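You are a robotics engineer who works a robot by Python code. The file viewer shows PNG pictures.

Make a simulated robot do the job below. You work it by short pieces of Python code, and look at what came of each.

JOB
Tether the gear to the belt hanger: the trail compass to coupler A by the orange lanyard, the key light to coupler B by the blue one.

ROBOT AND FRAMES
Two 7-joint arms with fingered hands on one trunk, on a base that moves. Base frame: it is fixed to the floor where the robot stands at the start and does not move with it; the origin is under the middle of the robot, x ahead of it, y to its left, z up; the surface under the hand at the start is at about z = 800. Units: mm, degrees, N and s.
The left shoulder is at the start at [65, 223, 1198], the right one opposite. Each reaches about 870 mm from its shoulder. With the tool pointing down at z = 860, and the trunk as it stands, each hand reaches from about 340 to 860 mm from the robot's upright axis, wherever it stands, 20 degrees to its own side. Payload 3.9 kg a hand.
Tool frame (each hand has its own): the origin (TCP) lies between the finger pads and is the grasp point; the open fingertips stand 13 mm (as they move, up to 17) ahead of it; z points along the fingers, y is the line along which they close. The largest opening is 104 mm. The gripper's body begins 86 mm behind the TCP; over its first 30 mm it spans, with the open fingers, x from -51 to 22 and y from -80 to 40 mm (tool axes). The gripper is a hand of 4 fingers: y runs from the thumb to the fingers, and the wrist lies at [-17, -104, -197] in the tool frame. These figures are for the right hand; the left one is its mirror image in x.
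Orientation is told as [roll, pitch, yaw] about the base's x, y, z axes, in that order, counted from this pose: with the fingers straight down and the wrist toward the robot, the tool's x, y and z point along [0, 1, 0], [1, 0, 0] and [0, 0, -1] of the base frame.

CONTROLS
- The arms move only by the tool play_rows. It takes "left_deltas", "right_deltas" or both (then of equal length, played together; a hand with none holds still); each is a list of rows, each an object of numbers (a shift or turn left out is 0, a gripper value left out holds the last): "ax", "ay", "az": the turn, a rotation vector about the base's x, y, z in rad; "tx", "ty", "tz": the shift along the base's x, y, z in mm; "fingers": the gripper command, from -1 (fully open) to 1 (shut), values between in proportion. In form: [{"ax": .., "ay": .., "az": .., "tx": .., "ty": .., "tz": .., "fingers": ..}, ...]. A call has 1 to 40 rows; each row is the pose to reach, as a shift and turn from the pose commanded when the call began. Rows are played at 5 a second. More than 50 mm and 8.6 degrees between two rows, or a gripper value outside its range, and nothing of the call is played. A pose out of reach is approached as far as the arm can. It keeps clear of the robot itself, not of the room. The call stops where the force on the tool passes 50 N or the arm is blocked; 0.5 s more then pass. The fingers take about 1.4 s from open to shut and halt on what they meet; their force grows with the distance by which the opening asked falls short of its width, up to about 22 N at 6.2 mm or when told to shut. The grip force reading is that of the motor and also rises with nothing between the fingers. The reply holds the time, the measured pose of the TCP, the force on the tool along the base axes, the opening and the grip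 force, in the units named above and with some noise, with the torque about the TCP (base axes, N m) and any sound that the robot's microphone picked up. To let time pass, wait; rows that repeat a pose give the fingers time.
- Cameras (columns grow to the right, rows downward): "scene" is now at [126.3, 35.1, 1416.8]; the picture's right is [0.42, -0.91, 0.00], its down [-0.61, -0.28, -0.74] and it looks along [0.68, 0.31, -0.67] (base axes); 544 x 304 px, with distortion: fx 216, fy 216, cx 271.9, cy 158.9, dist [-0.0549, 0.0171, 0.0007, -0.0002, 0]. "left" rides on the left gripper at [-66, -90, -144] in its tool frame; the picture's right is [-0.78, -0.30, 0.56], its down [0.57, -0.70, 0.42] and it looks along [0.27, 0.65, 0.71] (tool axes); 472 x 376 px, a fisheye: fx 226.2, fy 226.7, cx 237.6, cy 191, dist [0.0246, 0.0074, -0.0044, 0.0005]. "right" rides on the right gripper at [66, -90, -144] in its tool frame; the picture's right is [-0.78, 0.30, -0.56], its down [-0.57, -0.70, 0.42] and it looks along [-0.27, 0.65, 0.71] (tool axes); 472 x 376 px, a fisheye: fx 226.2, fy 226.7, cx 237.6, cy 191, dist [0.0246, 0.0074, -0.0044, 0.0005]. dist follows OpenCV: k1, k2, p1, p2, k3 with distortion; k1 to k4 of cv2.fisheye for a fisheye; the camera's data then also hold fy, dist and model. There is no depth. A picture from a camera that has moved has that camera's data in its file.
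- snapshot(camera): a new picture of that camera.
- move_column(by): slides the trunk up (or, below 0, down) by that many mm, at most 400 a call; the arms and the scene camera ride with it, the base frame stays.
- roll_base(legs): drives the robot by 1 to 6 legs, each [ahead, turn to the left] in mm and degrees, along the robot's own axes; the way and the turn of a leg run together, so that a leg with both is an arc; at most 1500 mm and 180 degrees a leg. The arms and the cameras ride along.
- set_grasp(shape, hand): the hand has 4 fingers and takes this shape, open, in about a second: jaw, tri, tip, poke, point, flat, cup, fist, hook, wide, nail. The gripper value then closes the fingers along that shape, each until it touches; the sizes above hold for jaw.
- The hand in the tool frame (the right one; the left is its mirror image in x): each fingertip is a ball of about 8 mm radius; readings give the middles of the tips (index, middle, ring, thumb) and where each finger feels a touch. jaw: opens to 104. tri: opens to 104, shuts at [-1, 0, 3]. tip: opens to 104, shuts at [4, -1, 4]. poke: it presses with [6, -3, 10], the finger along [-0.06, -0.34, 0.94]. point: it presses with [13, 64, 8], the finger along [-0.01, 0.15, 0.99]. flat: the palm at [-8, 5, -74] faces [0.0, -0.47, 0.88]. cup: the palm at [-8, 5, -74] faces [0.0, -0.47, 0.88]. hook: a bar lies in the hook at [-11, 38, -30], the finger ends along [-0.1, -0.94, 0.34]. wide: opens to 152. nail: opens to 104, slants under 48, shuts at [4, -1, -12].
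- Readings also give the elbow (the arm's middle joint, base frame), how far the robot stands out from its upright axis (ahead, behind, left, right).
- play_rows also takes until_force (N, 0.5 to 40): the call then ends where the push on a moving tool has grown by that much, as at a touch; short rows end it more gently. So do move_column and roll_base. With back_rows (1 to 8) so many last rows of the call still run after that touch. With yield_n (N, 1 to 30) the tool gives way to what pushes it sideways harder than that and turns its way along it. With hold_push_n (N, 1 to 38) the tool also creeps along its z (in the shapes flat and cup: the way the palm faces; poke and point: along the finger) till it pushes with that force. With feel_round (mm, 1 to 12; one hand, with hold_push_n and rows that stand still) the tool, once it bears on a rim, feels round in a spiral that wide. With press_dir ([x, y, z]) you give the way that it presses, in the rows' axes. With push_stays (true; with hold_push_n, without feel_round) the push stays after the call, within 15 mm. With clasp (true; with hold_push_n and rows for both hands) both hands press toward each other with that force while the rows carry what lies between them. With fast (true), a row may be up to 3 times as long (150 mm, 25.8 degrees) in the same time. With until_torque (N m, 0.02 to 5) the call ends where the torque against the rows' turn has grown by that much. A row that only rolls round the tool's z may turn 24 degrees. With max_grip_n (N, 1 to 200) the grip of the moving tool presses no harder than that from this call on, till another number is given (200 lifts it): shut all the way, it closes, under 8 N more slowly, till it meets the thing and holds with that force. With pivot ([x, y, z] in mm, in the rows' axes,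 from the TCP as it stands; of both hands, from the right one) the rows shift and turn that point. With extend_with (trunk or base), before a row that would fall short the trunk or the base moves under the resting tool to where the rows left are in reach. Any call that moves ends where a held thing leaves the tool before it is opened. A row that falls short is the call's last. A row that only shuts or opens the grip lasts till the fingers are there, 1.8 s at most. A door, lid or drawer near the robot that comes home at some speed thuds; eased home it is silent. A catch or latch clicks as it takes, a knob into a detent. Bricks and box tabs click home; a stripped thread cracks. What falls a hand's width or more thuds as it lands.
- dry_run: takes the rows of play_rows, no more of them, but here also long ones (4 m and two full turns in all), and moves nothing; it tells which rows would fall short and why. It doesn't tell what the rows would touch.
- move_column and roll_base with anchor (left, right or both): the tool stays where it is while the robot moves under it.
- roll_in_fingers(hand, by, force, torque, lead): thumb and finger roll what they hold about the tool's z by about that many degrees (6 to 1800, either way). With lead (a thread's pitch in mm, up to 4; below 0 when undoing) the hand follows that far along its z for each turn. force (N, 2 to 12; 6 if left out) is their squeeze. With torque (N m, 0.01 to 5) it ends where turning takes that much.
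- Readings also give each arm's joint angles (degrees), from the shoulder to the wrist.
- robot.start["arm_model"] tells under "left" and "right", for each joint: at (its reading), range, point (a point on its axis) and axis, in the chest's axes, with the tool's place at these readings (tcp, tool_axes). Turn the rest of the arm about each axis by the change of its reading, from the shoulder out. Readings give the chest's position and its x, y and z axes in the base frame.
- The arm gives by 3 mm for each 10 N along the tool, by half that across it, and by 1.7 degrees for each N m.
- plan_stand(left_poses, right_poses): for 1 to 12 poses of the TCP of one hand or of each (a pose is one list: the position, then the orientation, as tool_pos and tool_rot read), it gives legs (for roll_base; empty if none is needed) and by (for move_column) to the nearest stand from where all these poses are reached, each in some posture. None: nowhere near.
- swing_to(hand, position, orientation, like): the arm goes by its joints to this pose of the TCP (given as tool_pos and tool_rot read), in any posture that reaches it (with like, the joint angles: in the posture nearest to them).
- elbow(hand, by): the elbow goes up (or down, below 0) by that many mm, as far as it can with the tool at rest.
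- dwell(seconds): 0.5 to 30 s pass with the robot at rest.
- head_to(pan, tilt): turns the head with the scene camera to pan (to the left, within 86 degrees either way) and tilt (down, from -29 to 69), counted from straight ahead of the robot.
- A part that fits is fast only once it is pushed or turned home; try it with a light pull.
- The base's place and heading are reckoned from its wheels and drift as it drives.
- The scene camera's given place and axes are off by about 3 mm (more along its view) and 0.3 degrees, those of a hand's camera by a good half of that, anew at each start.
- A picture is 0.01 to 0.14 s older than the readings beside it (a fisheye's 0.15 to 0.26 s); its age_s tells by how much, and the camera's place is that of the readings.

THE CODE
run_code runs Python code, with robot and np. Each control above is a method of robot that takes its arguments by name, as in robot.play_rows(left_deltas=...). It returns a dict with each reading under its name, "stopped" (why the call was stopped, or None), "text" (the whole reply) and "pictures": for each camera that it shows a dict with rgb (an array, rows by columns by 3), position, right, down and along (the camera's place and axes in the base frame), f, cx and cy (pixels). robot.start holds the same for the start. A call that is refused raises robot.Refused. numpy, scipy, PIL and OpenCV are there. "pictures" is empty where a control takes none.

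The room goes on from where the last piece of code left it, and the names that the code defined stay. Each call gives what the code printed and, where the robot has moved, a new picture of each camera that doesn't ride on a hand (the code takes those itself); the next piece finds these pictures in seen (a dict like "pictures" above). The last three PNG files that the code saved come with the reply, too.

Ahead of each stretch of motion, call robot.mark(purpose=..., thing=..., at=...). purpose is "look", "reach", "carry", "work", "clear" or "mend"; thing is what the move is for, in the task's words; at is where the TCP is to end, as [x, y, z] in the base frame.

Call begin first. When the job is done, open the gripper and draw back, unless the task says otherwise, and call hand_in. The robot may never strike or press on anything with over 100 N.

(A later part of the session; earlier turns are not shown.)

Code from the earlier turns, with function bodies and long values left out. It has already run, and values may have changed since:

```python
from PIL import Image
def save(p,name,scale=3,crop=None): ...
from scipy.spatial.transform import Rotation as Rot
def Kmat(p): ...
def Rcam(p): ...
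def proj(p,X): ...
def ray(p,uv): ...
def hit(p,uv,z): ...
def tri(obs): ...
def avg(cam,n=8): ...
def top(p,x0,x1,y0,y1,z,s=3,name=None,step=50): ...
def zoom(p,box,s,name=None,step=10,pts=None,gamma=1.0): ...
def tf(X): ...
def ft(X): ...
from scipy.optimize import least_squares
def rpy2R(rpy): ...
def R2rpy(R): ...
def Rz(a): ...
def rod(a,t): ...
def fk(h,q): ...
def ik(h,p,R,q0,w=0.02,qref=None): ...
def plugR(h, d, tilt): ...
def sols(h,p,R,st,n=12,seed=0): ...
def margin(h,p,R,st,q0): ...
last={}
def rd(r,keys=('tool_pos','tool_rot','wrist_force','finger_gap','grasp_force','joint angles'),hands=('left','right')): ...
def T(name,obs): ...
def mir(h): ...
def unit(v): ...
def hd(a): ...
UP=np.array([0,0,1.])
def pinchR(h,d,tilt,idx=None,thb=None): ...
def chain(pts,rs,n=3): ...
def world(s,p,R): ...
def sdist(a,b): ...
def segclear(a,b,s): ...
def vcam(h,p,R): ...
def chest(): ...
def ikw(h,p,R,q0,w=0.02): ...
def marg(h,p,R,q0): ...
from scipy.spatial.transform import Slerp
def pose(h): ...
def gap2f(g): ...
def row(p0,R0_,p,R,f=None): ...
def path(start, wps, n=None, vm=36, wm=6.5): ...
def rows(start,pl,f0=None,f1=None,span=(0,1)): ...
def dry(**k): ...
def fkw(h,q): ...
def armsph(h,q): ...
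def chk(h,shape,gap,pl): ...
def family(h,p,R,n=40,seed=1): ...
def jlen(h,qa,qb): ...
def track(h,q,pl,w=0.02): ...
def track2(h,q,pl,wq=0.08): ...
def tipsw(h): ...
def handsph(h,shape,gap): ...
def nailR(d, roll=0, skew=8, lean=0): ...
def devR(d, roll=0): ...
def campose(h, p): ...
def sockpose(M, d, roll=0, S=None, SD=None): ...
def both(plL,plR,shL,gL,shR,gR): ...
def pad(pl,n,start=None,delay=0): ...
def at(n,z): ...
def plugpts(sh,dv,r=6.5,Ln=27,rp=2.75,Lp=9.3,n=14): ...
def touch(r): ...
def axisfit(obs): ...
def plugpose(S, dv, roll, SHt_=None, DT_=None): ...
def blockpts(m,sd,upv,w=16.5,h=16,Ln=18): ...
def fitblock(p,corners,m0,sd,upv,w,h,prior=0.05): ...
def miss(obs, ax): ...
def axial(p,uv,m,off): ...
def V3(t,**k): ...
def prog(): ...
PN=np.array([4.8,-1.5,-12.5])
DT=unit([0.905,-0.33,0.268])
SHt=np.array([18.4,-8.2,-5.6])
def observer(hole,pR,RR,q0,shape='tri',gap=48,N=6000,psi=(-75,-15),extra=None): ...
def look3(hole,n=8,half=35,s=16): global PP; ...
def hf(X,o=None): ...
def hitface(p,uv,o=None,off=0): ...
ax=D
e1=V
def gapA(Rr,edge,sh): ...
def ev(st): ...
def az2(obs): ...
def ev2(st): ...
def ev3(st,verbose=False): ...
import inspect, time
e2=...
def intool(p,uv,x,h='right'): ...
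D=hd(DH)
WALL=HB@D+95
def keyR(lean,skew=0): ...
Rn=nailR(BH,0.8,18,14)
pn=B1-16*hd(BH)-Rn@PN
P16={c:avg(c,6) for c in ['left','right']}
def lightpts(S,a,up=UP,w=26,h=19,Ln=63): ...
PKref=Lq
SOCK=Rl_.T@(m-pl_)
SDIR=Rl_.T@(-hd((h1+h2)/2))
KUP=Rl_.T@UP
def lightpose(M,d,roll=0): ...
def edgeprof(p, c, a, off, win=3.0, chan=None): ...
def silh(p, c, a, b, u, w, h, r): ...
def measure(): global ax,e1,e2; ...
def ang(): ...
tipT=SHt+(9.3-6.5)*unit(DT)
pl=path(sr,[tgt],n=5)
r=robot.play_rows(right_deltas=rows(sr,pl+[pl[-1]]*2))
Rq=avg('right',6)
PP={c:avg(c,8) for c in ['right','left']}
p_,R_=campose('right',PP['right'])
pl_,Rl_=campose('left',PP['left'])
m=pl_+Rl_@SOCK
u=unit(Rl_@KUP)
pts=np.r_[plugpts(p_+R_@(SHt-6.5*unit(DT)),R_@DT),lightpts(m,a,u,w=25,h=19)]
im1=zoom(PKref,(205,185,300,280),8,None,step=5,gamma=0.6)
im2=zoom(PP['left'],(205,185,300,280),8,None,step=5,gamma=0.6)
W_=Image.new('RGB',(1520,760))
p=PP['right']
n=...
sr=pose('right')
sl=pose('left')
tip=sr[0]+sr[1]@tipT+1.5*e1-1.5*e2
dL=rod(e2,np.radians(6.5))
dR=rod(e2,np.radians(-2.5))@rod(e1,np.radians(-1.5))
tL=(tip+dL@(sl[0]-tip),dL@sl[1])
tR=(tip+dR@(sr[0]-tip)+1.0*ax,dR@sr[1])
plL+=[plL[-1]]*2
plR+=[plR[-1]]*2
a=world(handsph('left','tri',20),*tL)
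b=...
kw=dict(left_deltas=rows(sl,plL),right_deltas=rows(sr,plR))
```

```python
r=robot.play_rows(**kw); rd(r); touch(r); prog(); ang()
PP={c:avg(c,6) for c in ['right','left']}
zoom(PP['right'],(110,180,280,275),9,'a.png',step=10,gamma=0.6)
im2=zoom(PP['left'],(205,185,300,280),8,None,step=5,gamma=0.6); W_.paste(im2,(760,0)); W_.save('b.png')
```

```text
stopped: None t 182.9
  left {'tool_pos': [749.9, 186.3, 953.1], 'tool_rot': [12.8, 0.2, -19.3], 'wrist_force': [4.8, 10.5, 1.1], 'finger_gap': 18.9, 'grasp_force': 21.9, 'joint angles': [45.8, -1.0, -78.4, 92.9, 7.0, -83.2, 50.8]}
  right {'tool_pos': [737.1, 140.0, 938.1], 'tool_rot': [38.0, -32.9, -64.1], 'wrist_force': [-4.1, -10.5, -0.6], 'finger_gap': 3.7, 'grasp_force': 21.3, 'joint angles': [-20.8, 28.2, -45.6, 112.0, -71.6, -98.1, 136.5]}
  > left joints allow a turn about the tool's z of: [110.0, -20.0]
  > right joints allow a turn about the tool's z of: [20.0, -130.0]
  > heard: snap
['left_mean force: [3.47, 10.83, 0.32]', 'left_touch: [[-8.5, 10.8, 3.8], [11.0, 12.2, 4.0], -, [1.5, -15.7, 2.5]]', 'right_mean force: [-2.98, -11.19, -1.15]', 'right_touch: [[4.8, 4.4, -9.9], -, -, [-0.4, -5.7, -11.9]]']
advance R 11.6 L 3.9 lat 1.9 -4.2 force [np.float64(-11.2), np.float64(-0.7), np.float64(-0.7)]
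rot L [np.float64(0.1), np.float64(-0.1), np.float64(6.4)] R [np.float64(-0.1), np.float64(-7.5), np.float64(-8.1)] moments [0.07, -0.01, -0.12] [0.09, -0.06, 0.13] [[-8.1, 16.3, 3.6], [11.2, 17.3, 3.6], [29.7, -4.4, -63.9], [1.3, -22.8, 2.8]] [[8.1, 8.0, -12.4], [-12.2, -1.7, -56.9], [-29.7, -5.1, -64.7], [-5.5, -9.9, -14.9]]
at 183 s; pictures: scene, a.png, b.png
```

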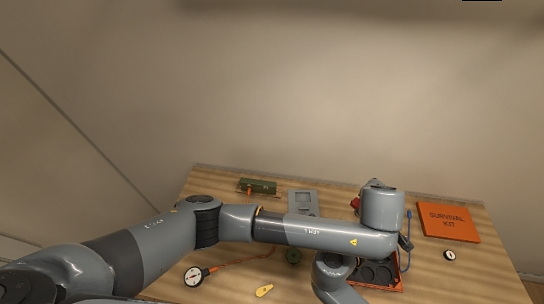

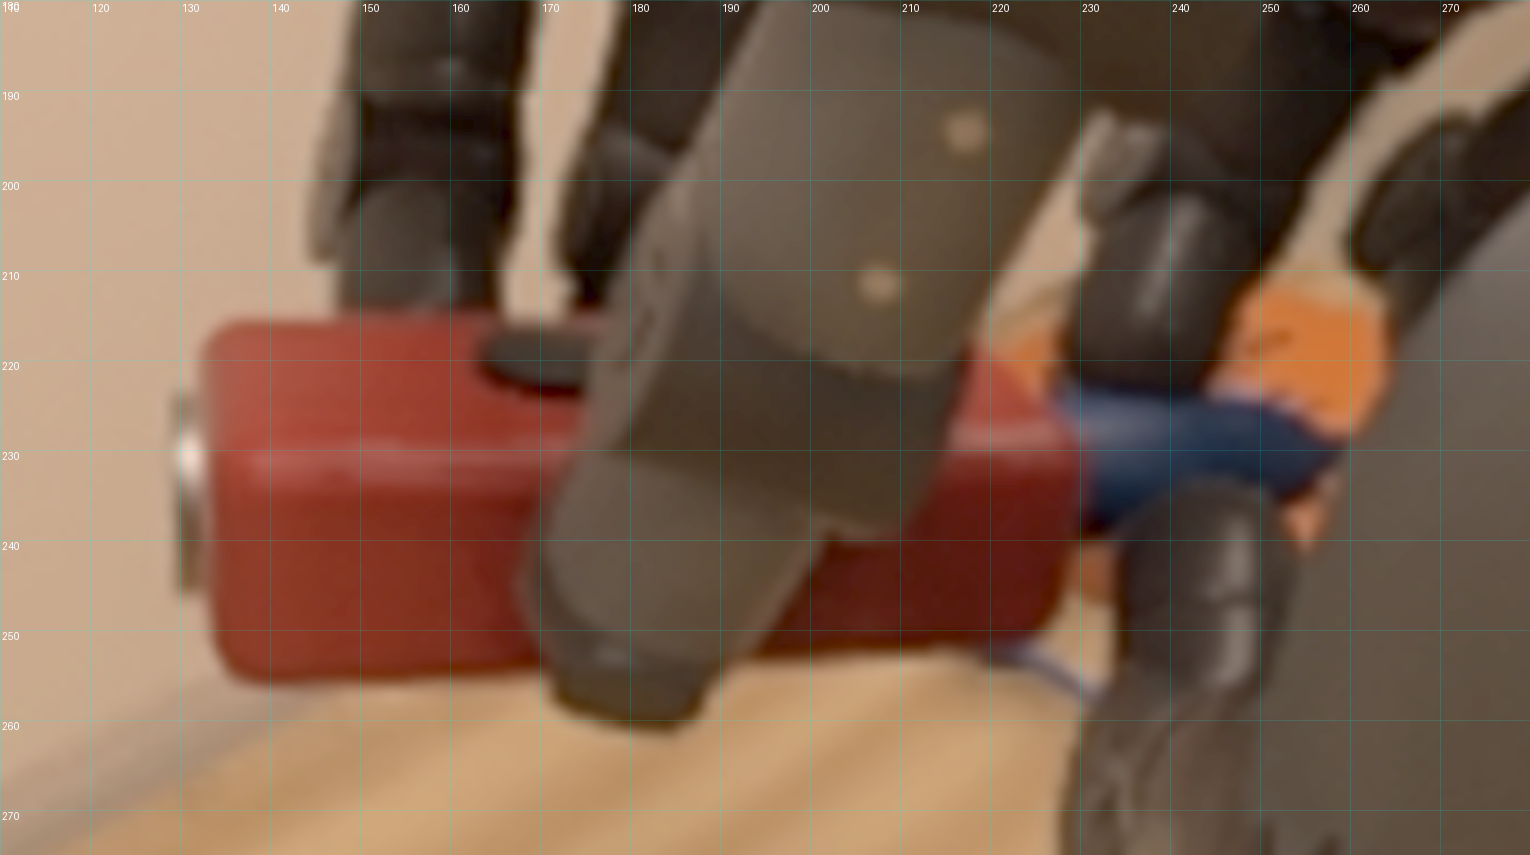

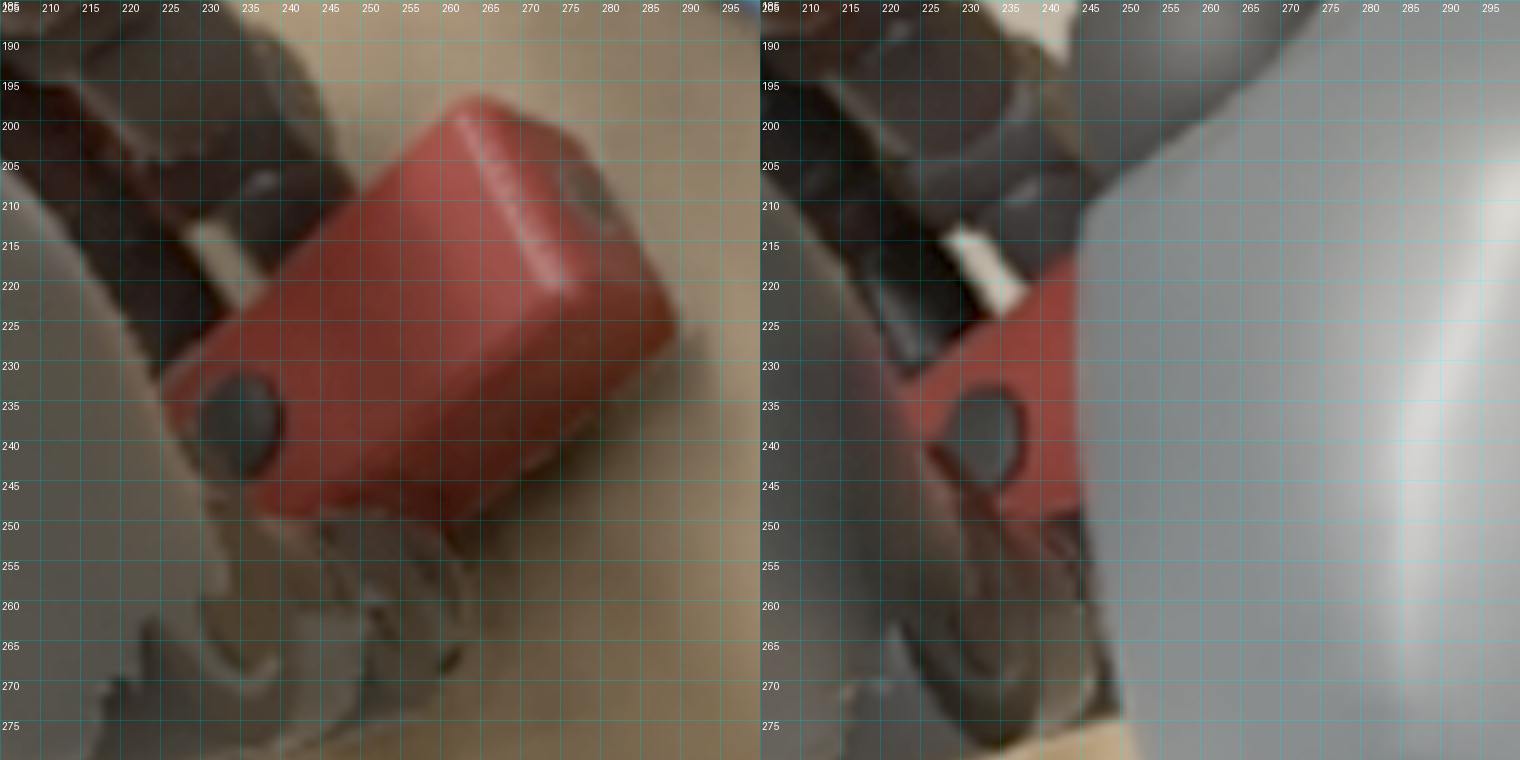

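```python
a2=hd(66.5)
r=robot.play_rows(right_deltas=[V3(-k*a2) for k in (4,9,13,15.5,15.5,15.5)]); rd(r); touch(r); prog()
PP={c:avg(c,6) for c in ['right','left']}
zoom(PP['right'],(110,180,280,275),9,'a.png',step=10,gamma=0.6)
zoom(PP['right'],(0,0,472,376),3,'b.png',step=40,gamma=0.6)
```

```text
stopped: None t 184.2
  left {'tool_pos': [746.8, 180.1, 954.3], 'tool_rot': [12.3, 0.2, -19.8], 'wrist_force': [-2.3, -2.7, -0.2], 'finger_gap': 18.6, 'grasp_force': 22.1, 'joint angles': [45.8, -1.4, -78.5, 93.0, 7.2, -83.1, 50.9]}
  right {'tool_pos': [731.8, 130.9, 939.4], 'tool_rot': [38.1, -32.9, -63.9], 'wrist_force': [3.2, 1.6, -1.0], 'finger_gap': 4.0, 'grasp_force': 22.2, 'joint angles': [-22.5, 29.6, -45.2, 113.2, -71.6, -97.4, 137.4]}
  > right joints allow a turn about the tool's z of: [20.0, -150.0]
['left_mean force: [-3.25, -1.43, -0.3]', 'left_touch: [[-8.0, 10.9, 4.3], [11.8, 10.8, 4.0], -, [-0.1, -17.6, 2.5]]', 'right_mean force: [2.9, 1.49, -0.71]', 'right_touch: [[5.1, 4.0, -9.9], -, -, [0.0, -6.0, -10.6]]']
advance R 1.1 L -3.1 lat 2.8 -3.0 force [np.float64(2.8), np.float64(-2.2), np.float64(-1.0)]
at 184 s; pictures: scene, a.png, b.png
```

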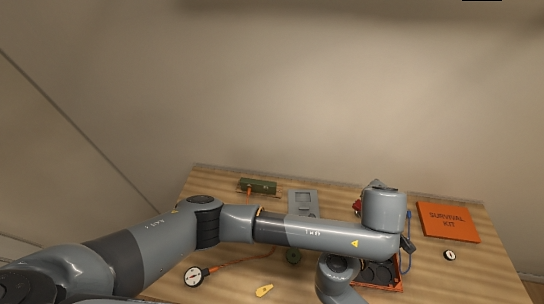

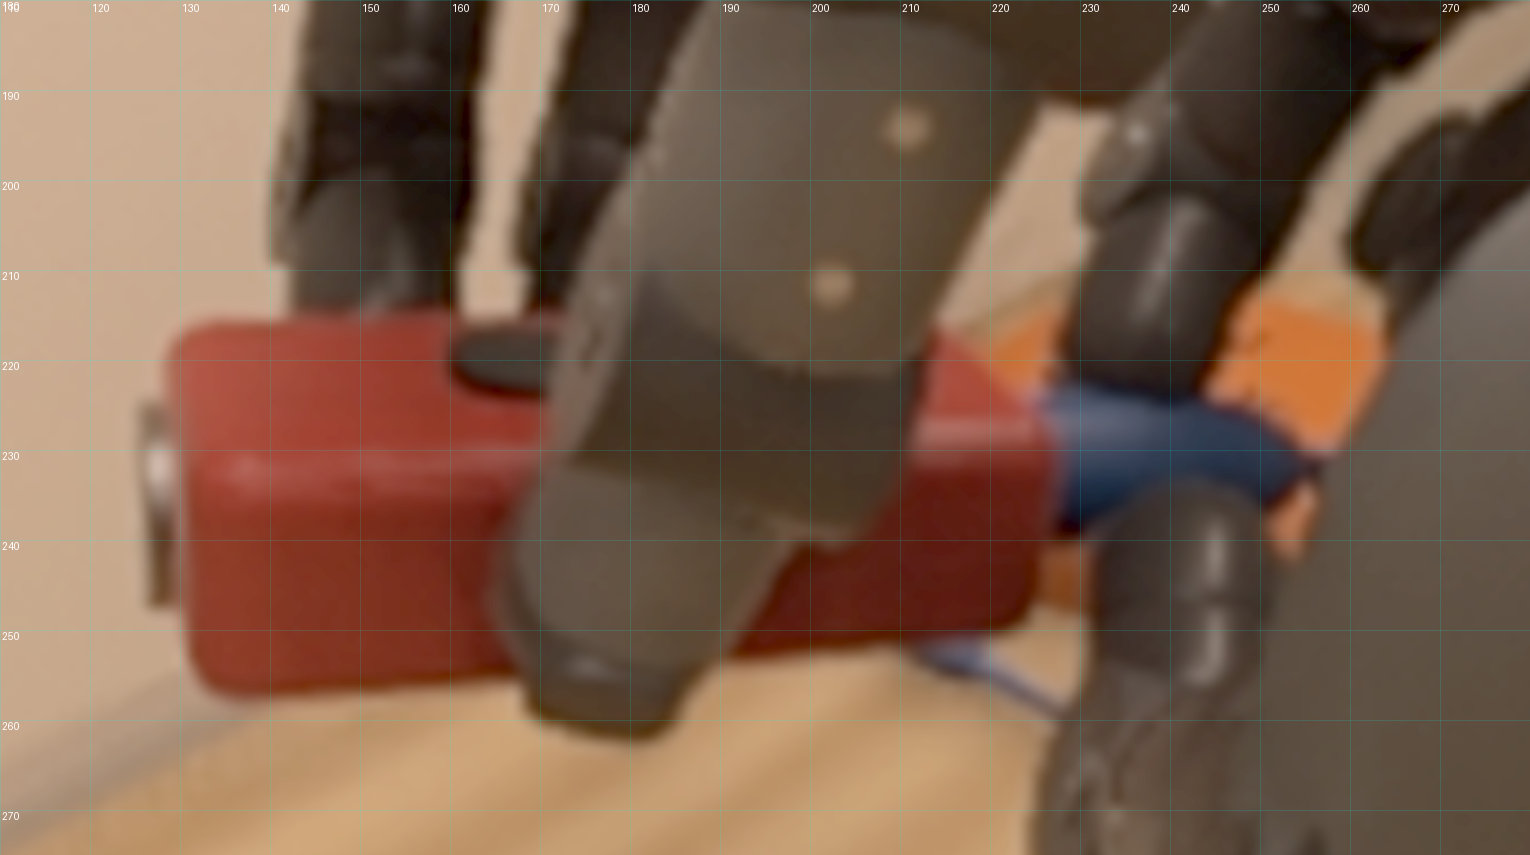

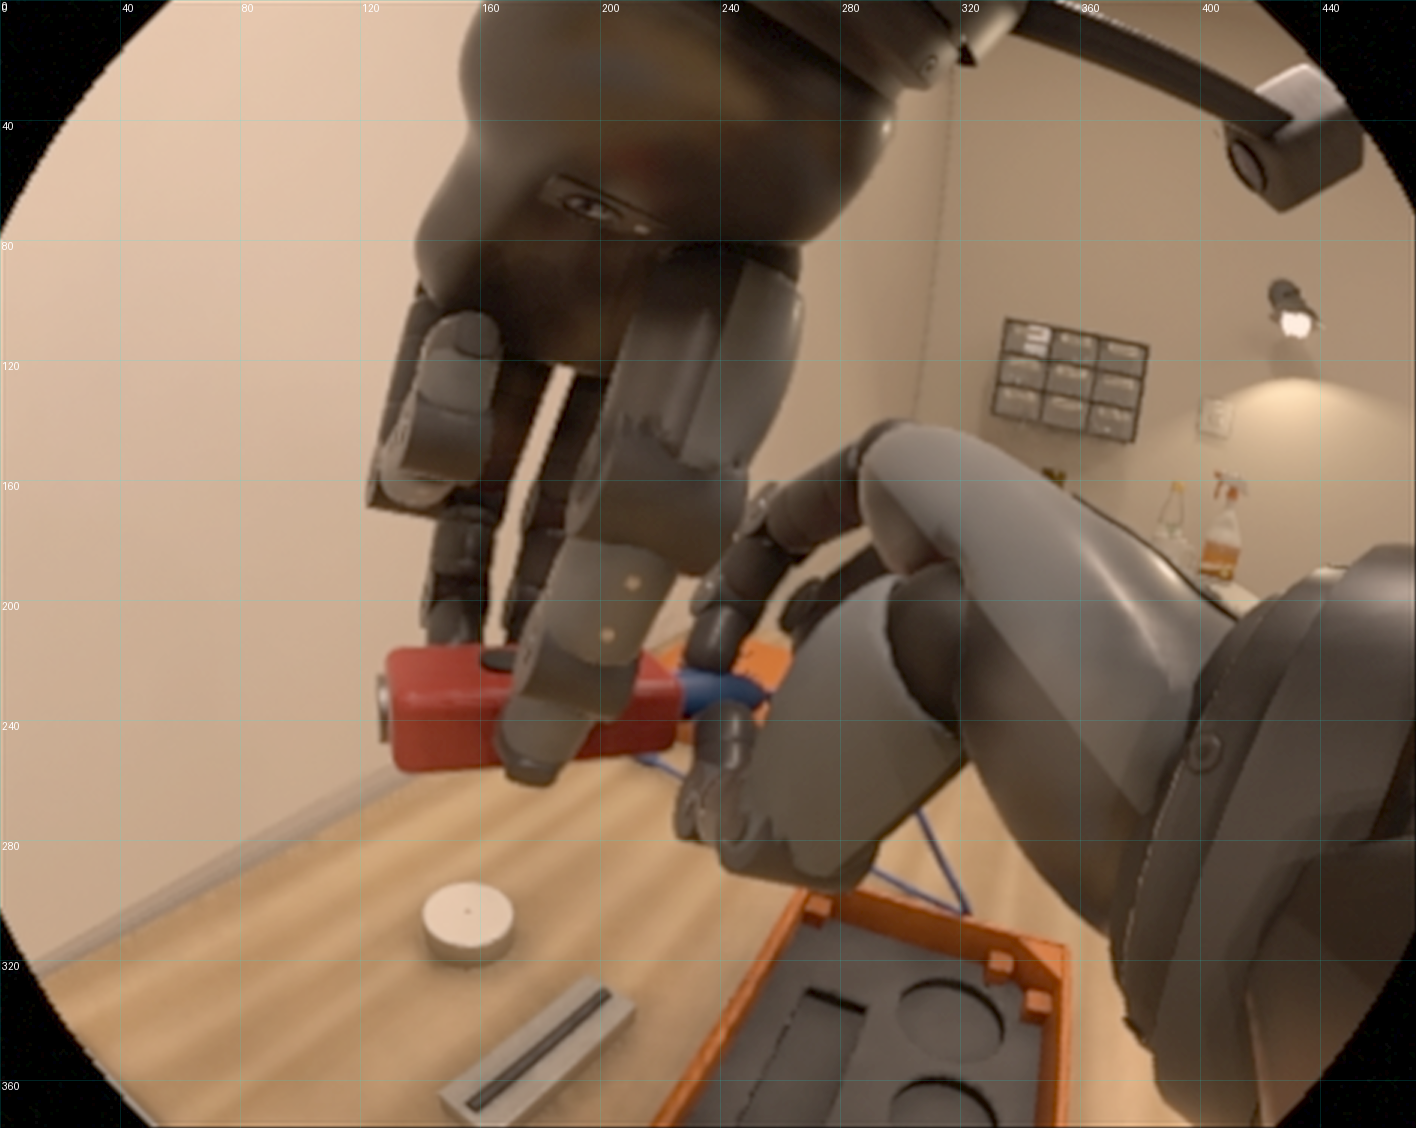

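```python
Sp=avg('scene',8)
zoom(Sp,(370,185,470,295),10,'a.png',step=10,gamma=0.7)
top(Sp,620,1000,-200,200,805,s=3,name='b.png',step=20)
Lq=P16['left']
for nm,p,h,x,uvs in (('left tri 44',Lq,'left',-10.5,[(241,203),(232,186),(214,168),(178,150)]),):
    print(nm,[intool(p,uv,x,h).round(1).tolist() for uv in uvs])
zoom(Lq,(160,130,270,230),10,'c.png',step=5,gamma=0.5)
print(last['right_elbow'],last['left_elbow'])
```

```text
left tri 44 [[-10.5, 27.4, 0.1], [-10.5, 45.7, -4.4], [-10.5, 53.4, -27.3], [-10.5, 38.4, -72.0]]
[388.9, -83.9, 1055.1] [483.4, 498.8, 1099.0]
at 184 s; pictures: a.png, b.png, c.png
```

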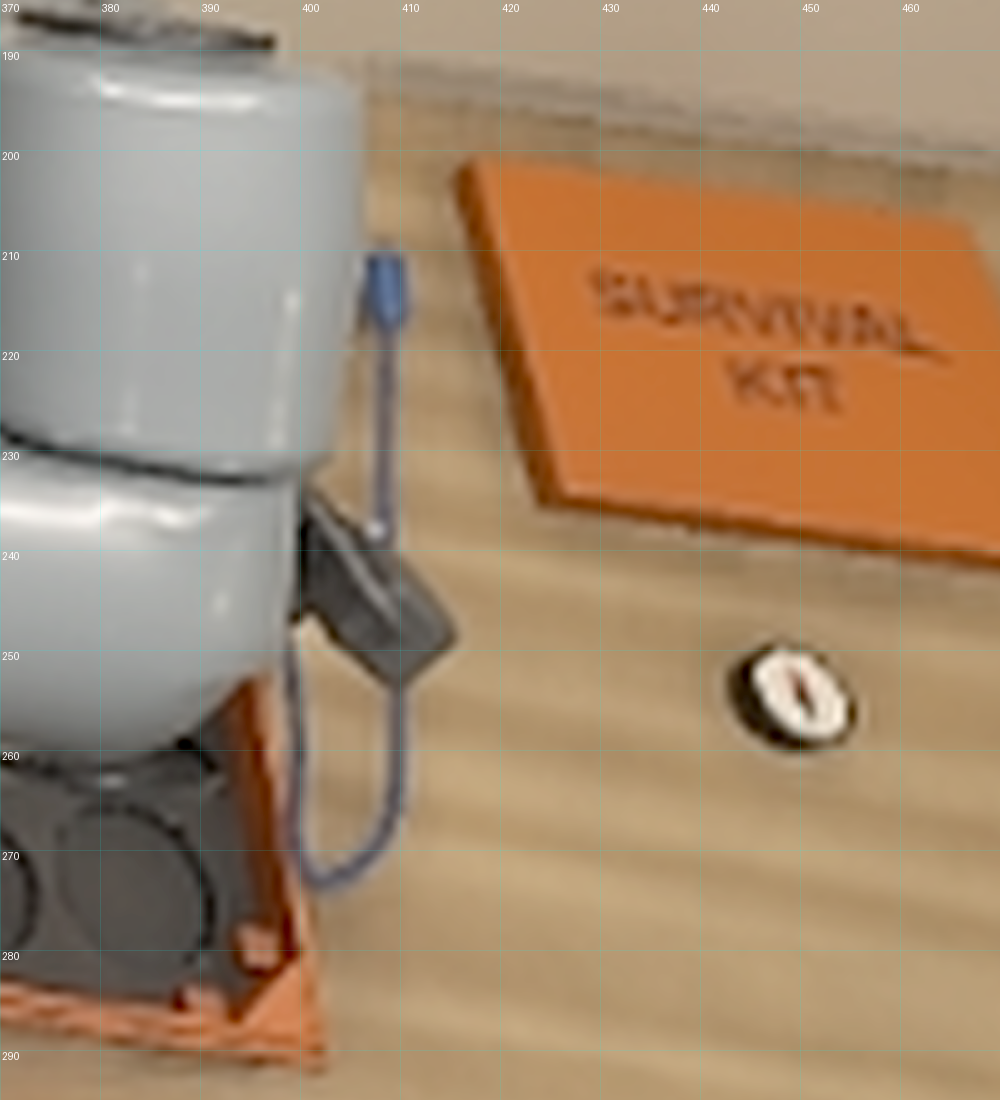

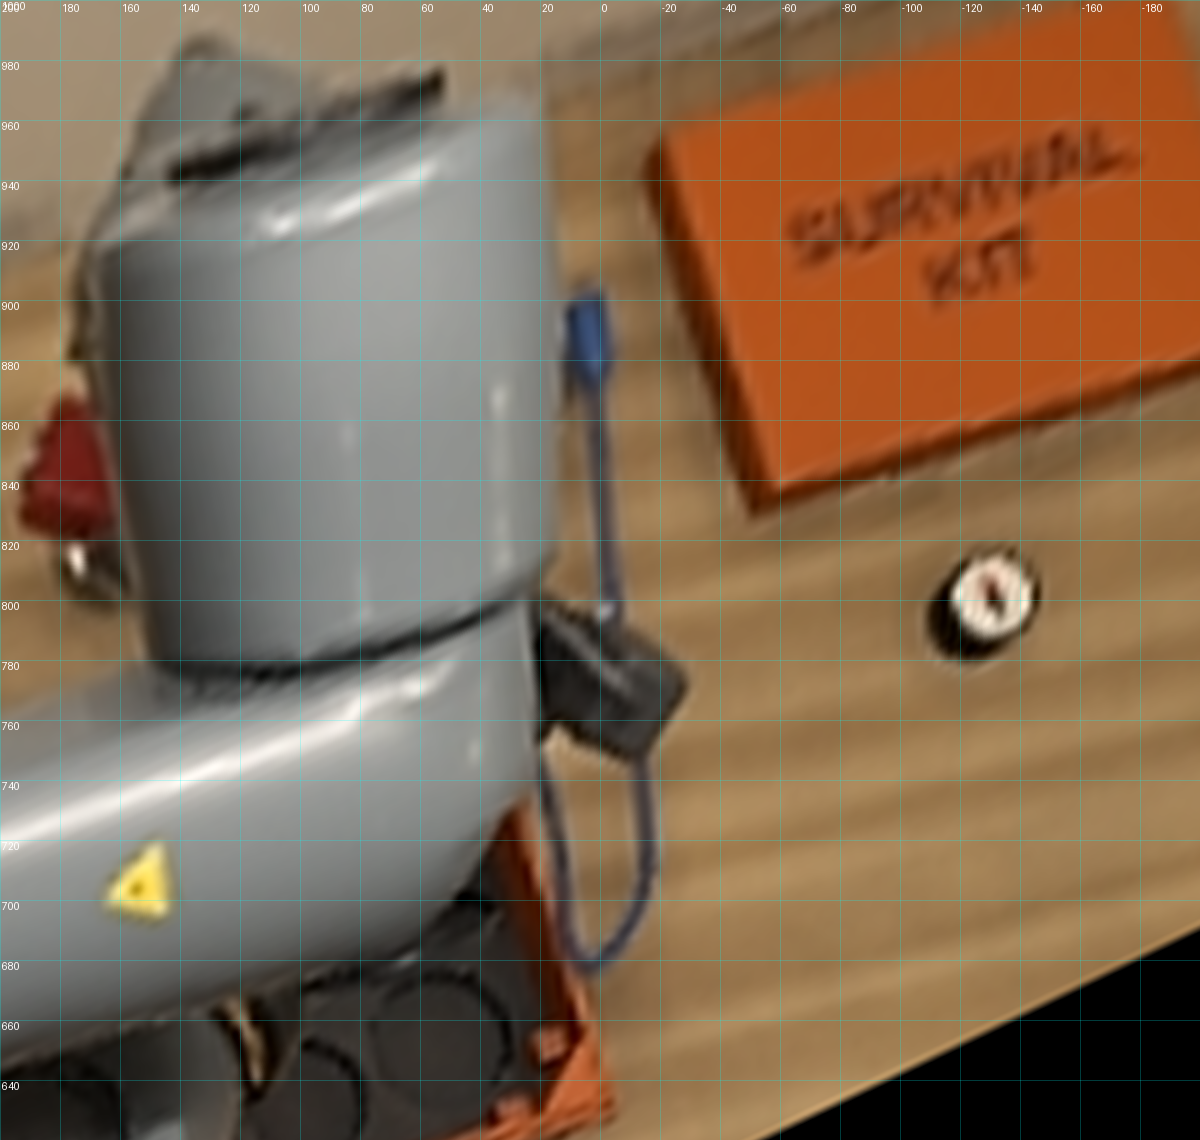

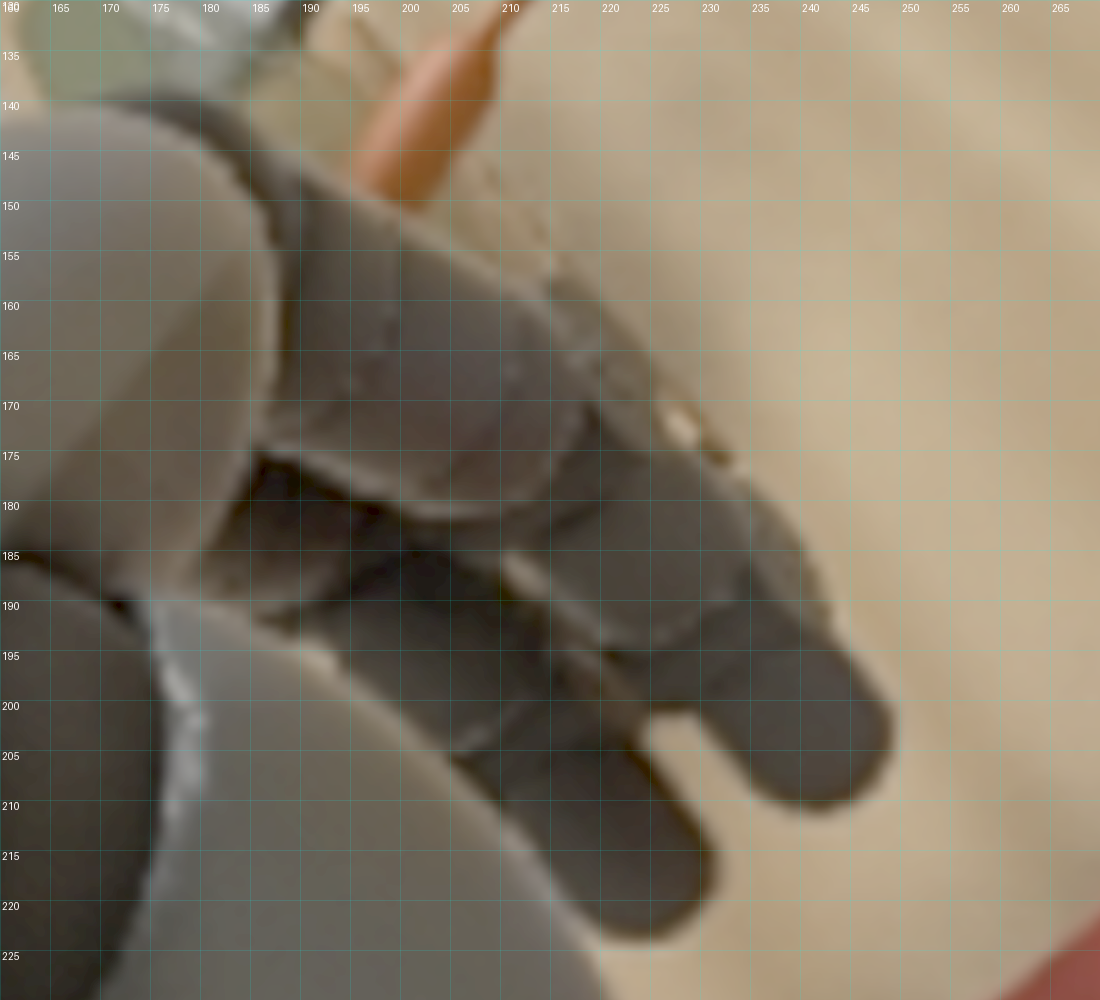

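```python
sl=pose('left'); sr=pose('right')
def ring(h,lean=14): return nailR(h,0.8,18,lean)
for h,pin in ((33,(840,60)),(20,(875,46)),(25,(872,46)),(30,(872,46)),(15,(872,46))):
    R=ring(h); p=np.r_[pin,806.7]-R@PN; w=world(handsph('right','nail',23),p,R); print(h,pin,'wall',(WALL-(w[:,:3]@D+w[:,3])).min().round(),marg('right',p,R,[-4,40.5,-33,100.7,-1.6,-89,138.6])[1:])
Rk=ring(32); IT=np.array([11,46,4.]); pk=np.array([888,-12,838.])-Rk@IT; print(pk,R2rpy(Rk))
WL=lightpose(np.array([650,165,915.]),80,35); print(WL[0],R2rpy(WL[1]))
zt=sr[1][:,2]; sR=Slerp([0,1],Rot.from_matrix([sr[1],Rk])); sLp=Slerp([0,1],Rot.from_matrix([sl[1],WL[1]]))
wR=[(sr[0]-20*zt-22*a2,sr[1]),(sr[0]-22*zt-85*a2+UP*5,sR(0.12).as_matrix()),(np.array([765,-10,945.]),sR(0.6).as_matrix()),(np.array([845,10,885.]),sR(0.95).as_matrix()),(pk,Rk)]
plR=path(sr,wR,n=18)
wL=[(sl[0]+np.array([-5,45,-5]),sl[1]),(np.array([700,235,935.]),sLp(0.4).as_matrix()),WL]
plL=pad(path(sl,wL,n=15),18,sl,3)
both(plL,plR,'tri',20,'nail',40); chk('left','tri',20,plL); chk('right','tip',70,plR)
kw=dict(left_deltas=rows(sl,plL),right_deltas=rows(sr,plR)); dry(**kw)
```

```text
33 (840, 60) wall 70.0 (np.float64(0.01072522263908603), np.float64(30.573578971034664))
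20 (875, 46) wall 22.0 (np.float64(0.0146655456519771), np.float64(26.93902610008071))
25 (872, 46) wall 32.0 (np.float64(0.012558835341109836), np.float64(28.71776761280162))
30 (872, 46) wall 39.0 (np.float64(0.010440480029908678), np.float64(30.61370632901245))
15 (872, 46) wall 18.0 (np.float64(0.0172020340555584), np.float64(25.10371891205076))
[865.3  29.5 842.1] [ 13.6   3.5 -75.5]
[654.1 201.2 920.5] [ 12.8 -34.9 -11.4]
hand gap [28, 36, 26, 26, 30, -6, -26, 1, 10, 41, 73, 75, 77, 87, 79, 70, 59, 53]
[  27.1   12.1  -99.6   98.6  -50.7  -79.6   85.3    0.   382.4  548.7 1042.4] 
 [  -7.3   14.    -4.9  100.   -22.1  -87.9  108.     0.   453.    -2.6 1018.8]
left lowest [941, 941, 941, 940, 939, 937, 935, 931, 927, 922, 918, 914, 911, 908, 905, 902, 900, 899] 
  wall gap [123, 123, 123, 121, 117, 114, 118, 128, 141, 154, 165, 176, 187, 199, 210, 221, 228, 231]
right lowest [910, 916, 922, 925, 928, 929, 930, 930, 929, 927, 924, 915, 902, 887, 871, 852, 837, 830] 
  wall gap [188, 202, 220, 239, 251, 252, 245, 233, 217, 201, 184, 158, 129, 101, 79, 64, 56, 52]
every row is in reach
left fingertips at the last pose, as now bent (base frame): [[670.0, 193.0, 925.0], [671.0, 212.0, 929.0], [615.0, 226.0, 975.0], [639.0, 207.0, 906.0]]
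right fingertips at the last pose, as now bent (base frame): [[872.0, 22.0, 856.0], [842.0, 22.0, 895.0], [822.0, 20.0, 898.0], [856.0, 37.0, 856.0]]
at 184 s; pictures: scene
```

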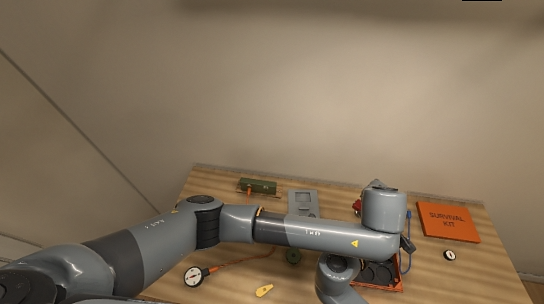

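```python
from scipy.interpolate import CubicSpline
sA=handsph('left','tri',20); sA=np.r_[sA,[np.r_[SOCK+k*(-unit(SDIR)),14] for k in (8,32,56)]]
sB0=handsph('right','nail',36); sB1=handsph('right','tip',70)
def cordpts(pl):
    p,R=pl; t0=p+R@(SOCK+27*unit(SDIR)); d=R@unit(SDIR); Ln=np.array([680,0,815.])
    c=np.array([t0,t0+70*d,Ln+np.array([0,20,70]),Ln]); s=np.linspace(0.12,1,10)[:,None]
    return np.c_[(1-s)**3*c[0]+3*(1-s)**2*s*c[1]+3*(1-s)*s**2*c[2]+s**3*c[3],np.full(10,2.)]
def bump(N,K,i0,i1):
    u=np.clip((np.arange(1,N+1)-i0)/(i1-i0),0,1); return np.stack([np.sin((k+1)*np.pi*u)*np.sin(np.pi*u)**0.5 for k in range(K)],1)
def warp(pl,B,x):
    d=B@x.reshape(-1,6); return [(p+e[:3],Rot.from_rotvec(e[3:]/300).as_matrix()@R) for (p,R),e in zip(pl,d)]
def fore(p,R,h,el):
    w=p+R@(np.array([-17,-104,-197.])*mir(h)); return np.array([np.r_[w+(el-w)*s,48] for s in (0.25,0.5,0.75)])
N=20; plR0=path(sr,wR,n=N); plL0=pad(path(sl,wL,n=N-3),N,sl,3); BR=bump(N,3,3,N); BL=bump(N,3,3,N)
def steps(start,pl):
    P_=np.array([start[0]]+[p for p,_ in pl]); Rs=Rot.from_matrix([start[1]]+[R for _,R in pl])
    return np.c_[np.diff(P_,axis=0),300*(Rs[1:]*Rs[:-1].inv()).as_rotvec()]
def build(x): return warp(plL0,BL,x[:18]),warp(plR0,BR,x[18:])
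def gaps(plL,plR,sub=2):
    o=[]
    for i in range(2,N):
        for s in ((0.5,1) if sub==2 else (1,)):
            a=(1-s)*world(sA,*plL[i-1])+s*world(sA,*plL[i]); sB=sB0 if i<12 else sB1; b=(1-s)*world(sB,*plR[i-1])+s*world(sB,*plR[i])
            a=np.r_[a,fore(*plL[i],'left',np.array([450,510,1080.]))]; b=np.r_[b,fore(*plR[i],'right',np.array([440,-90,1060.]))]
            o.append((sdist(a,b),sdist(cordpts(plL[i]),b) if i>5 else 99,(WALL-(b[:,:3]@D+b[:,3])).min()))
    return np.array(o)
def cost(x):
    plL,plR=build(x); g=gaps(plL,plR); a=steps(sl,plL); b=steps(sr,plR); need=np.minimum(26+np.arange(len(g))*2.5,45)
    return np.r_[3*np.maximum(need-g[:,0],0),2*np.maximum(15-g[:,1],0),2*np.maximum(40-g[:,2],0),0.3*a.ravel(),0.3*b.ravel(),0.6*np.diff(a,axis=0).ravel(),0.6*np.diff(b,axis=0).ravel()]
x0=np.zeros(36); x0[19]=-40; x0[1]=20
t0=time.time(); s=least_squares(cost,x0,max_nfev=25,diff_step=None,x_scale=10); plL,plR=build(s.x); print(time.time()-t0,s.cost)
print(gaps(plL,plR,1).round().astype(int).T.tolist())
for a,b in zip(plL,plR): print(a[0].round(),R2rpy(a[1]).round(),b[0].round(),R2rpy(b[1]).round())
for st in (steps(sl,plL),steps(sr,plR)): print(np.linalg.norm(st[:,:3],axis=1).max(),np.degrees(np.linalg.norm(st[:,3:],axis=1).max()/300))
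both(plL,plR,'tri',20,'nail',40); kw=dict(left_deltas=rows(sl,plL),right_deltas=rows(sr,plR)); dry(**kw)
```

```text
11.370888471603394 985.0235280485686
[[29, 38, 54, 47, 46, 49, 49, 45, 53, 68, 80, 74, 74, 82, 90, 91, 89, 88], [99, 99, 99, 99, 16, 20, 33, 48, 64, 74, 80, 85, 92, 101, 106, 100, 97, 96], [230, 246, 259, 264, 261, 253, 241, 228, 215, 202, 180, 158, 134, 109, 89, 71, 58, 52]]
[747. 180. 954.] [ 12.   0. -20.] [726. 128. 943.] [ 38. -33. -64.]
[747. 180. 954.] [ 12.   0. -20.] [716. 120. 949.] [ 38. -33. -64.]
[747. 180. 954.] [ 12.   0. -20.] [703. 106. 954.] [ 38. -32. -64.]
[747. 187. 959.] [ 12.   0. -20.] [693.  83. 952.] [ 37. -31. -64.]
[747. 202. 966.] [ 11.  -0. -20.] [687.  58. 945.] [ 36. -31. -64.]
[746. 220. 972.] [ 10.  -0. -20.] [688.  38. 936.] [ 36. -29. -65.]
[743. 229. 976.] [ 10.  -1. -19.] [696.  19. 927.] [ 34. -27. -65.]
[738. 235. 976.] [  9.  -4. -19.] [709.   4. 920.] [ 32. -24. -66.]
[729. 240. 972.] [ 10.  -6. -18.] [725.  -9. 916.] [ 30. -21. -67.]
[719. 244. 965.] [ 10.  -9. -18.] [741. -17. 914.] [ 28. -18. -68.]
[709. 247. 957.] [ 11. -12. -17.] [756. -22. 913.] [ 26. -14. -69.]
[701. 246. 950.] [ 12. -14. -17.] [769. -22. 913.] [ 24. -12. -69.]
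[693. 244. 943.] [ 12. -17. -16.] [783. -20. 910.] [ 23.  -9. -70.]
[686. 239. 938.] [ 13. -20. -15.] [799. -16. 902.] [ 21.  -7. -71.]
[679. 232. 934.] [ 13. -23. -14.] [815. -11. 892.] [ 19.  -4. -72.]
[672. 225. 930.] [ 13. -26. -14.] [830.  -5. 881.] [ 17.  -2. -73.]
[666. 217. 927.] [ 13. -29. -13.] [843.   3. 870.] [ 16.   0. -74.]
[660. 209. 924.] [ 13. -32. -12.] [854.  15. 856.] [ 15.   2. -75.]
[656. 204. 922.] [ 13. -34. -12.] [862.  24. 847.] [ 14.   3. -75.]
[654. 201. 920.] [ 13. -35. -11.] [865.  29. 842.] [ 14.   4. -75.]
19.100967278266182 3.1653469859401335
26.951048786291153 4.022003014284552
hand gap [27, 35, 28, 37, 53, 46, 46, 49, 49, 45, 53, 67, 80, 74, 74, 82, 84, 74, 67, 60]
[  25.9   12.1  -98.8   98.5  -51.6  -78.7   84.5    0.   376.8  547.6 1039.9] 
 [  -7.4   15.9   -6.2  100.3  -20.6  -88.5  109.4    0.   455.5  -10.6 1021. ]
every row is in reach
left fingertips at the last pose, as now bent (base frame): [[670.0, 193.0, 925.0], [671.0, 212.0, 929.0], [615.0, 226.0, 975.0], [639.0, 207.0, 906.0]]
right fingertips at the last pose, as now bent (base frame): [[872.0, 22.0, 856.0], [842.0, 22.0, 895.0], [822.0, 20.0, 898.0], [856.0, 37.0, 856.0]]
at 184 s; pictures: scene
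```

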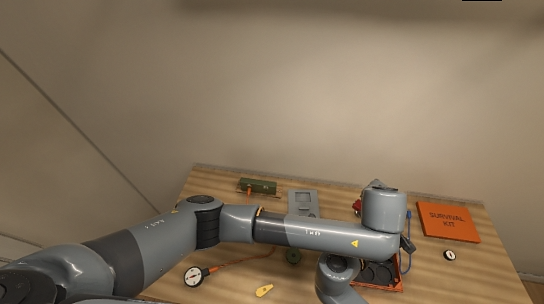

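```python
def taild(pl): return np.linalg.norm(pl[0]+pl[1]@(SOCK+27*unit(SDIR))-np.array([700,-15,802.]))
print(taild(sl),taild(WL))
def cost(x):
    plL,plR=build(x); g=gaps(plL,plR); a=steps(sl,plL); b=steps(sr,plR); need=np.minimum(26+np.arange(len(g))*2.0,40)
    return np.r_[3*np.maximum(need-g[:,0],0),2*np.maximum(32-g[:,1],0),2*np.maximum(40-g[:,2],0),1.5*np.maximum([taild(q)-218 for q in plL],0),1.5*np.maximum([905-q[0][2] for q in plL],0),0.3*a.ravel(),0.3*b.ravel(),0.6*np.diff(a,axis=0).ravel(),0.6*np.diff(b,axis=0).ravel()]
WL=lightpose(np.array([650,150,912.]),80,35); sLp=Slerp([0,1],Rot.from_matrix([sl[1],WL[1]]))
plL0=pad(path(sl,[WL],n=N-5),N,sl,5)
x0=np.zeros(36); x0[19]=-50; x0[20]=10
s=least_squares(cost,x0,max_nfev=30,x_scale=10); plL,plR=build(s.x); print(s.cost)
print(gaps(plL,plR,1).round().astype(int).T.tolist(),[int(taild(q)) for q in plL])
for a,b in zip(plL,plR): print(a[0].round(),R2rpy(a[1]).round(),b[0].round(),R2rpy(b[1]).round())
for st in (steps(sl,plL),steps(sr,plR)): print(np.linalg.norm(st[:,:3],axis=1).max(),np.degrees(np.linalg.norm(st[:,3:],axis=1).max()/300))
both(plL,plR,'tri',20,'nail',40); kw=dict(left_deltas=rows(sl,plL),right_deltas=rows(sr,plR)); dry(**kw)
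print('gap at the pick',sdist(np.r_[world(sA,*WL)],np.r_[world(sB0,pn,Rn),armsph('right',np.array([-4,40.5,-33,100.7,-1.6,-89,138.6]))]))
```

```text
200.9342142970055 198.2284508349446
1007.1966515059462
[[29, 34, 58, 51, 43, 41, 52, 44, 40, 42, 52, 46, 40, 46, 56, 68, 75, 77], [99, 99, 99, 99, 32, 34, 38, 39, 42, 38, 33, 32, 41, 59, 80, 85, 91, 96], [230, 250, 269, 281, 282, 276, 265, 250, 234, 220, 194, 177, 160, 132, 105, 81, 62, 52]] [200, 200, 200, 204, 209, 214, 217, 218, 218, 218, 217, 216, 215, 213, 210, 206, 200, 194, 188, 185]
[747. 180. 954.] [ 12.   0. -20.] [726. 128. 943.] [ 38. -33. -64.]
[747. 180. 954.] [ 12.   0. -20.] [716. 120. 949.] [ 38. -33. -64.]
[747. 180. 954.] [ 12.   0. -20.] [703. 106. 954.] [ 38. -32. -64.]
[748. 183. 956.] [ 12.   0. -20.] [690.  79. 953.] [ 37. -32. -64.]
[749. 187. 959.] [ 12.   0. -20.] [680.  47. 947.] [ 36. -32. -63.]
[748. 191. 961.] [ 11.  -0. -20.] [676.  19. 938.] [ 34. -32. -63.]
[743. 195. 962.] [ 11.  -2. -19.] [681.  -5. 928.] [ 32. -31. -62.]
[736. 198. 961.] [ 10.  -4. -19.] [693. -23. 917.] [ 30. -29. -62.]
[727. 200. 960.] [ 10.  -6. -19.] [708. -36. 906.] [ 29. -27. -63.]
[718. 201. 958.] [ 10.  -8. -19.] [725. -42. 897.] [ 27. -24. -63.]
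[710. 202. 956.] [ 10. -11. -18.] [741. -43. 891.] [ 26. -21. -64.]
[701. 203. 954.] [ 10. -13. -18.] [755. -39. 886.] [ 24. -18. -64.]
[694. 203. 951.] [ 11. -16. -17.] [769. -33. 880.] [ 23. -16. -65.]
[686. 203. 948.] [ 11. -19. -16.] [786. -27. 874.] [ 22. -13. -66.]
[680. 202. 944.] [ 11. -22. -16.] [803. -20. 867.] [ 20.  -9. -68.]
[673. 200. 939.] [ 12. -25. -14.] [820. -11. 861.] [ 18.  -6. -70.]
[667. 197. 933.] [ 12. -29. -13.] [835.  -1. 856.] [ 17.  -2. -72.]
[661. 193. 926.] [ 12. -32. -12.] [849.  12. 848.] [ 15.   0. -73.]
[656. 189. 921.] [ 13. -34. -12.] [860.  23. 844.] [ 14.   2. -75.]
[654. 186. 917.] [ 13. -35. -11.] [865.  29. 842.] [ 14.   4. -75.]
10.113171600743152 3.393295591902318
34.58462071203066 4.679299336530219
hand gap [27, 35, 28, 33, 57, 51, 43, 41, 51, 44, 40, 42, 52, 46, 39, 45, 56, 64, 58, 57]
[  28.9    9.  -101.5   95.9  -48.8  -81.4   86.8    0.   394.5  535.9 1044.5] 
 [  -7.5   19.6   -8.7  100.9  -17.6  -89.4  112.4    0.   460.9  -26.3 1026.1]
every row is in reach
left fingertips at the last pose, as now bent (base frame): [[670.0, 178.0, 922.0], [671.0, 197.0, 926.0], [615.0, 211.0, 972.0], [639.0, 192.0, 903.0]]
right fingertips at the last pose, as now bent (base frame): [[872.0, 22.0, 856.0], [842.0, 22.0, 895.0], [822.0, 20.0, 898.0], [856.0, 37.0, 856.0]]
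gap at the pick 39.910088069584646
at 184 s; pictures: scene
```

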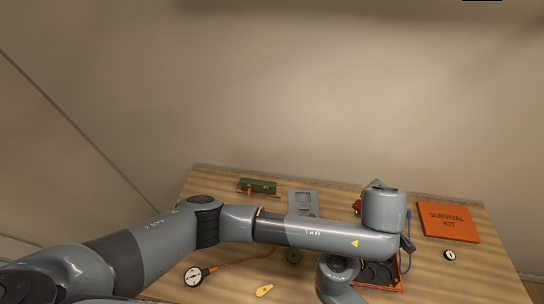

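```python
chk('right','nail',40,plR)
gs=[30,34]+[34]*9+[40,48,56,64,70,76,76,76,76]
rR=[dict(fingers=gap2f(22))]+[dict(q,fingers=gap2f(g)) for q,g in zip(rows(sr,plR),gs)]
rL=[dict(fingers=1)]+rows(sl,plL)
rr=robot.dry_run(left_deltas=rL,right_deltas=rR); print(rr['text'][:40])
if rr['text'].startswith('every row'):
    robot.mark(purpose='reach',thing='free plug of the blue lanyard',at=pk.round().tolist())
    r=robot.play_rows(left_deltas=rL,right_deltas=rR,max_grip_n=14); rd(r); touch(r); print(r['right_fingertips'])
    P17={c:avg(c,6) for c in ['right','left']}
    zoom(P17['right'],(0,0,472,376),3,'a.png',step=20,gamma=0.7); zoom(P17['left'],(0,0,472,376),3,'b.png',step=20,gamma=0.7)
    top(P17['right'],760,980,-100,120,806.7,s=5,name='c.png',step=20)
```

```text
right lowest [927, 933, 939, 938, 932, 923, 913, 904, 895, 887, 882, 879, 875, 870, 865, 860, 856, 848, 844, 843] 
  wall gap [201, 214, 230, 250, 269, 280, 282, 276, 264, 249, 234, 220, 204, 186, 161, 132, 105, 81, 62, 52]
every row is in reach
left fingertips at
stopped: None t 189.7
  left {'tool_pos': [654.2, 187.7, 918.4], 'tool_rot': [12.6, -34.8, -11.1], 'wrist_force': [-0.1, 0.1, -1.0], 'finger_gap': 19.9, 'grasp_force': 14.5, 'joint angles': [29.6, 8.8, -101.8, 96.3, -48.1, -82.3, 86.9]}
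  right {'tool_pos': [863.3, 30.7, 843.1], 'tool_rot': [13.7, 3.7, -75.6], 'wrist_force': [0.0, -0.3, 0.5], 'finger_gap': 76.2, 'grasp_force': 0.0, 'joint angles': [-6.6, 37.1, -20.3, 104.4, -2.9, -92.0, 127.1]}
  > left joints allow a turn about the tool's z of: [120.0, -30.0]
  > right joints allow a turn about the tool's z of: [60.0, -360.0]
['left_touch: [[-8.2, 12.3, 4.1], [10.8, 11.6, 3.5], -, [2.1, -15.7, 2.9]]']
[[11.4, 44.2, 4.2], [-10.7, -3.7, -46.4], [-30.1, -6.3, -53.7], [0.2, -46.9, 3.5]]
at 190 s; pictures: scene, a.png, b.png, c.png
```

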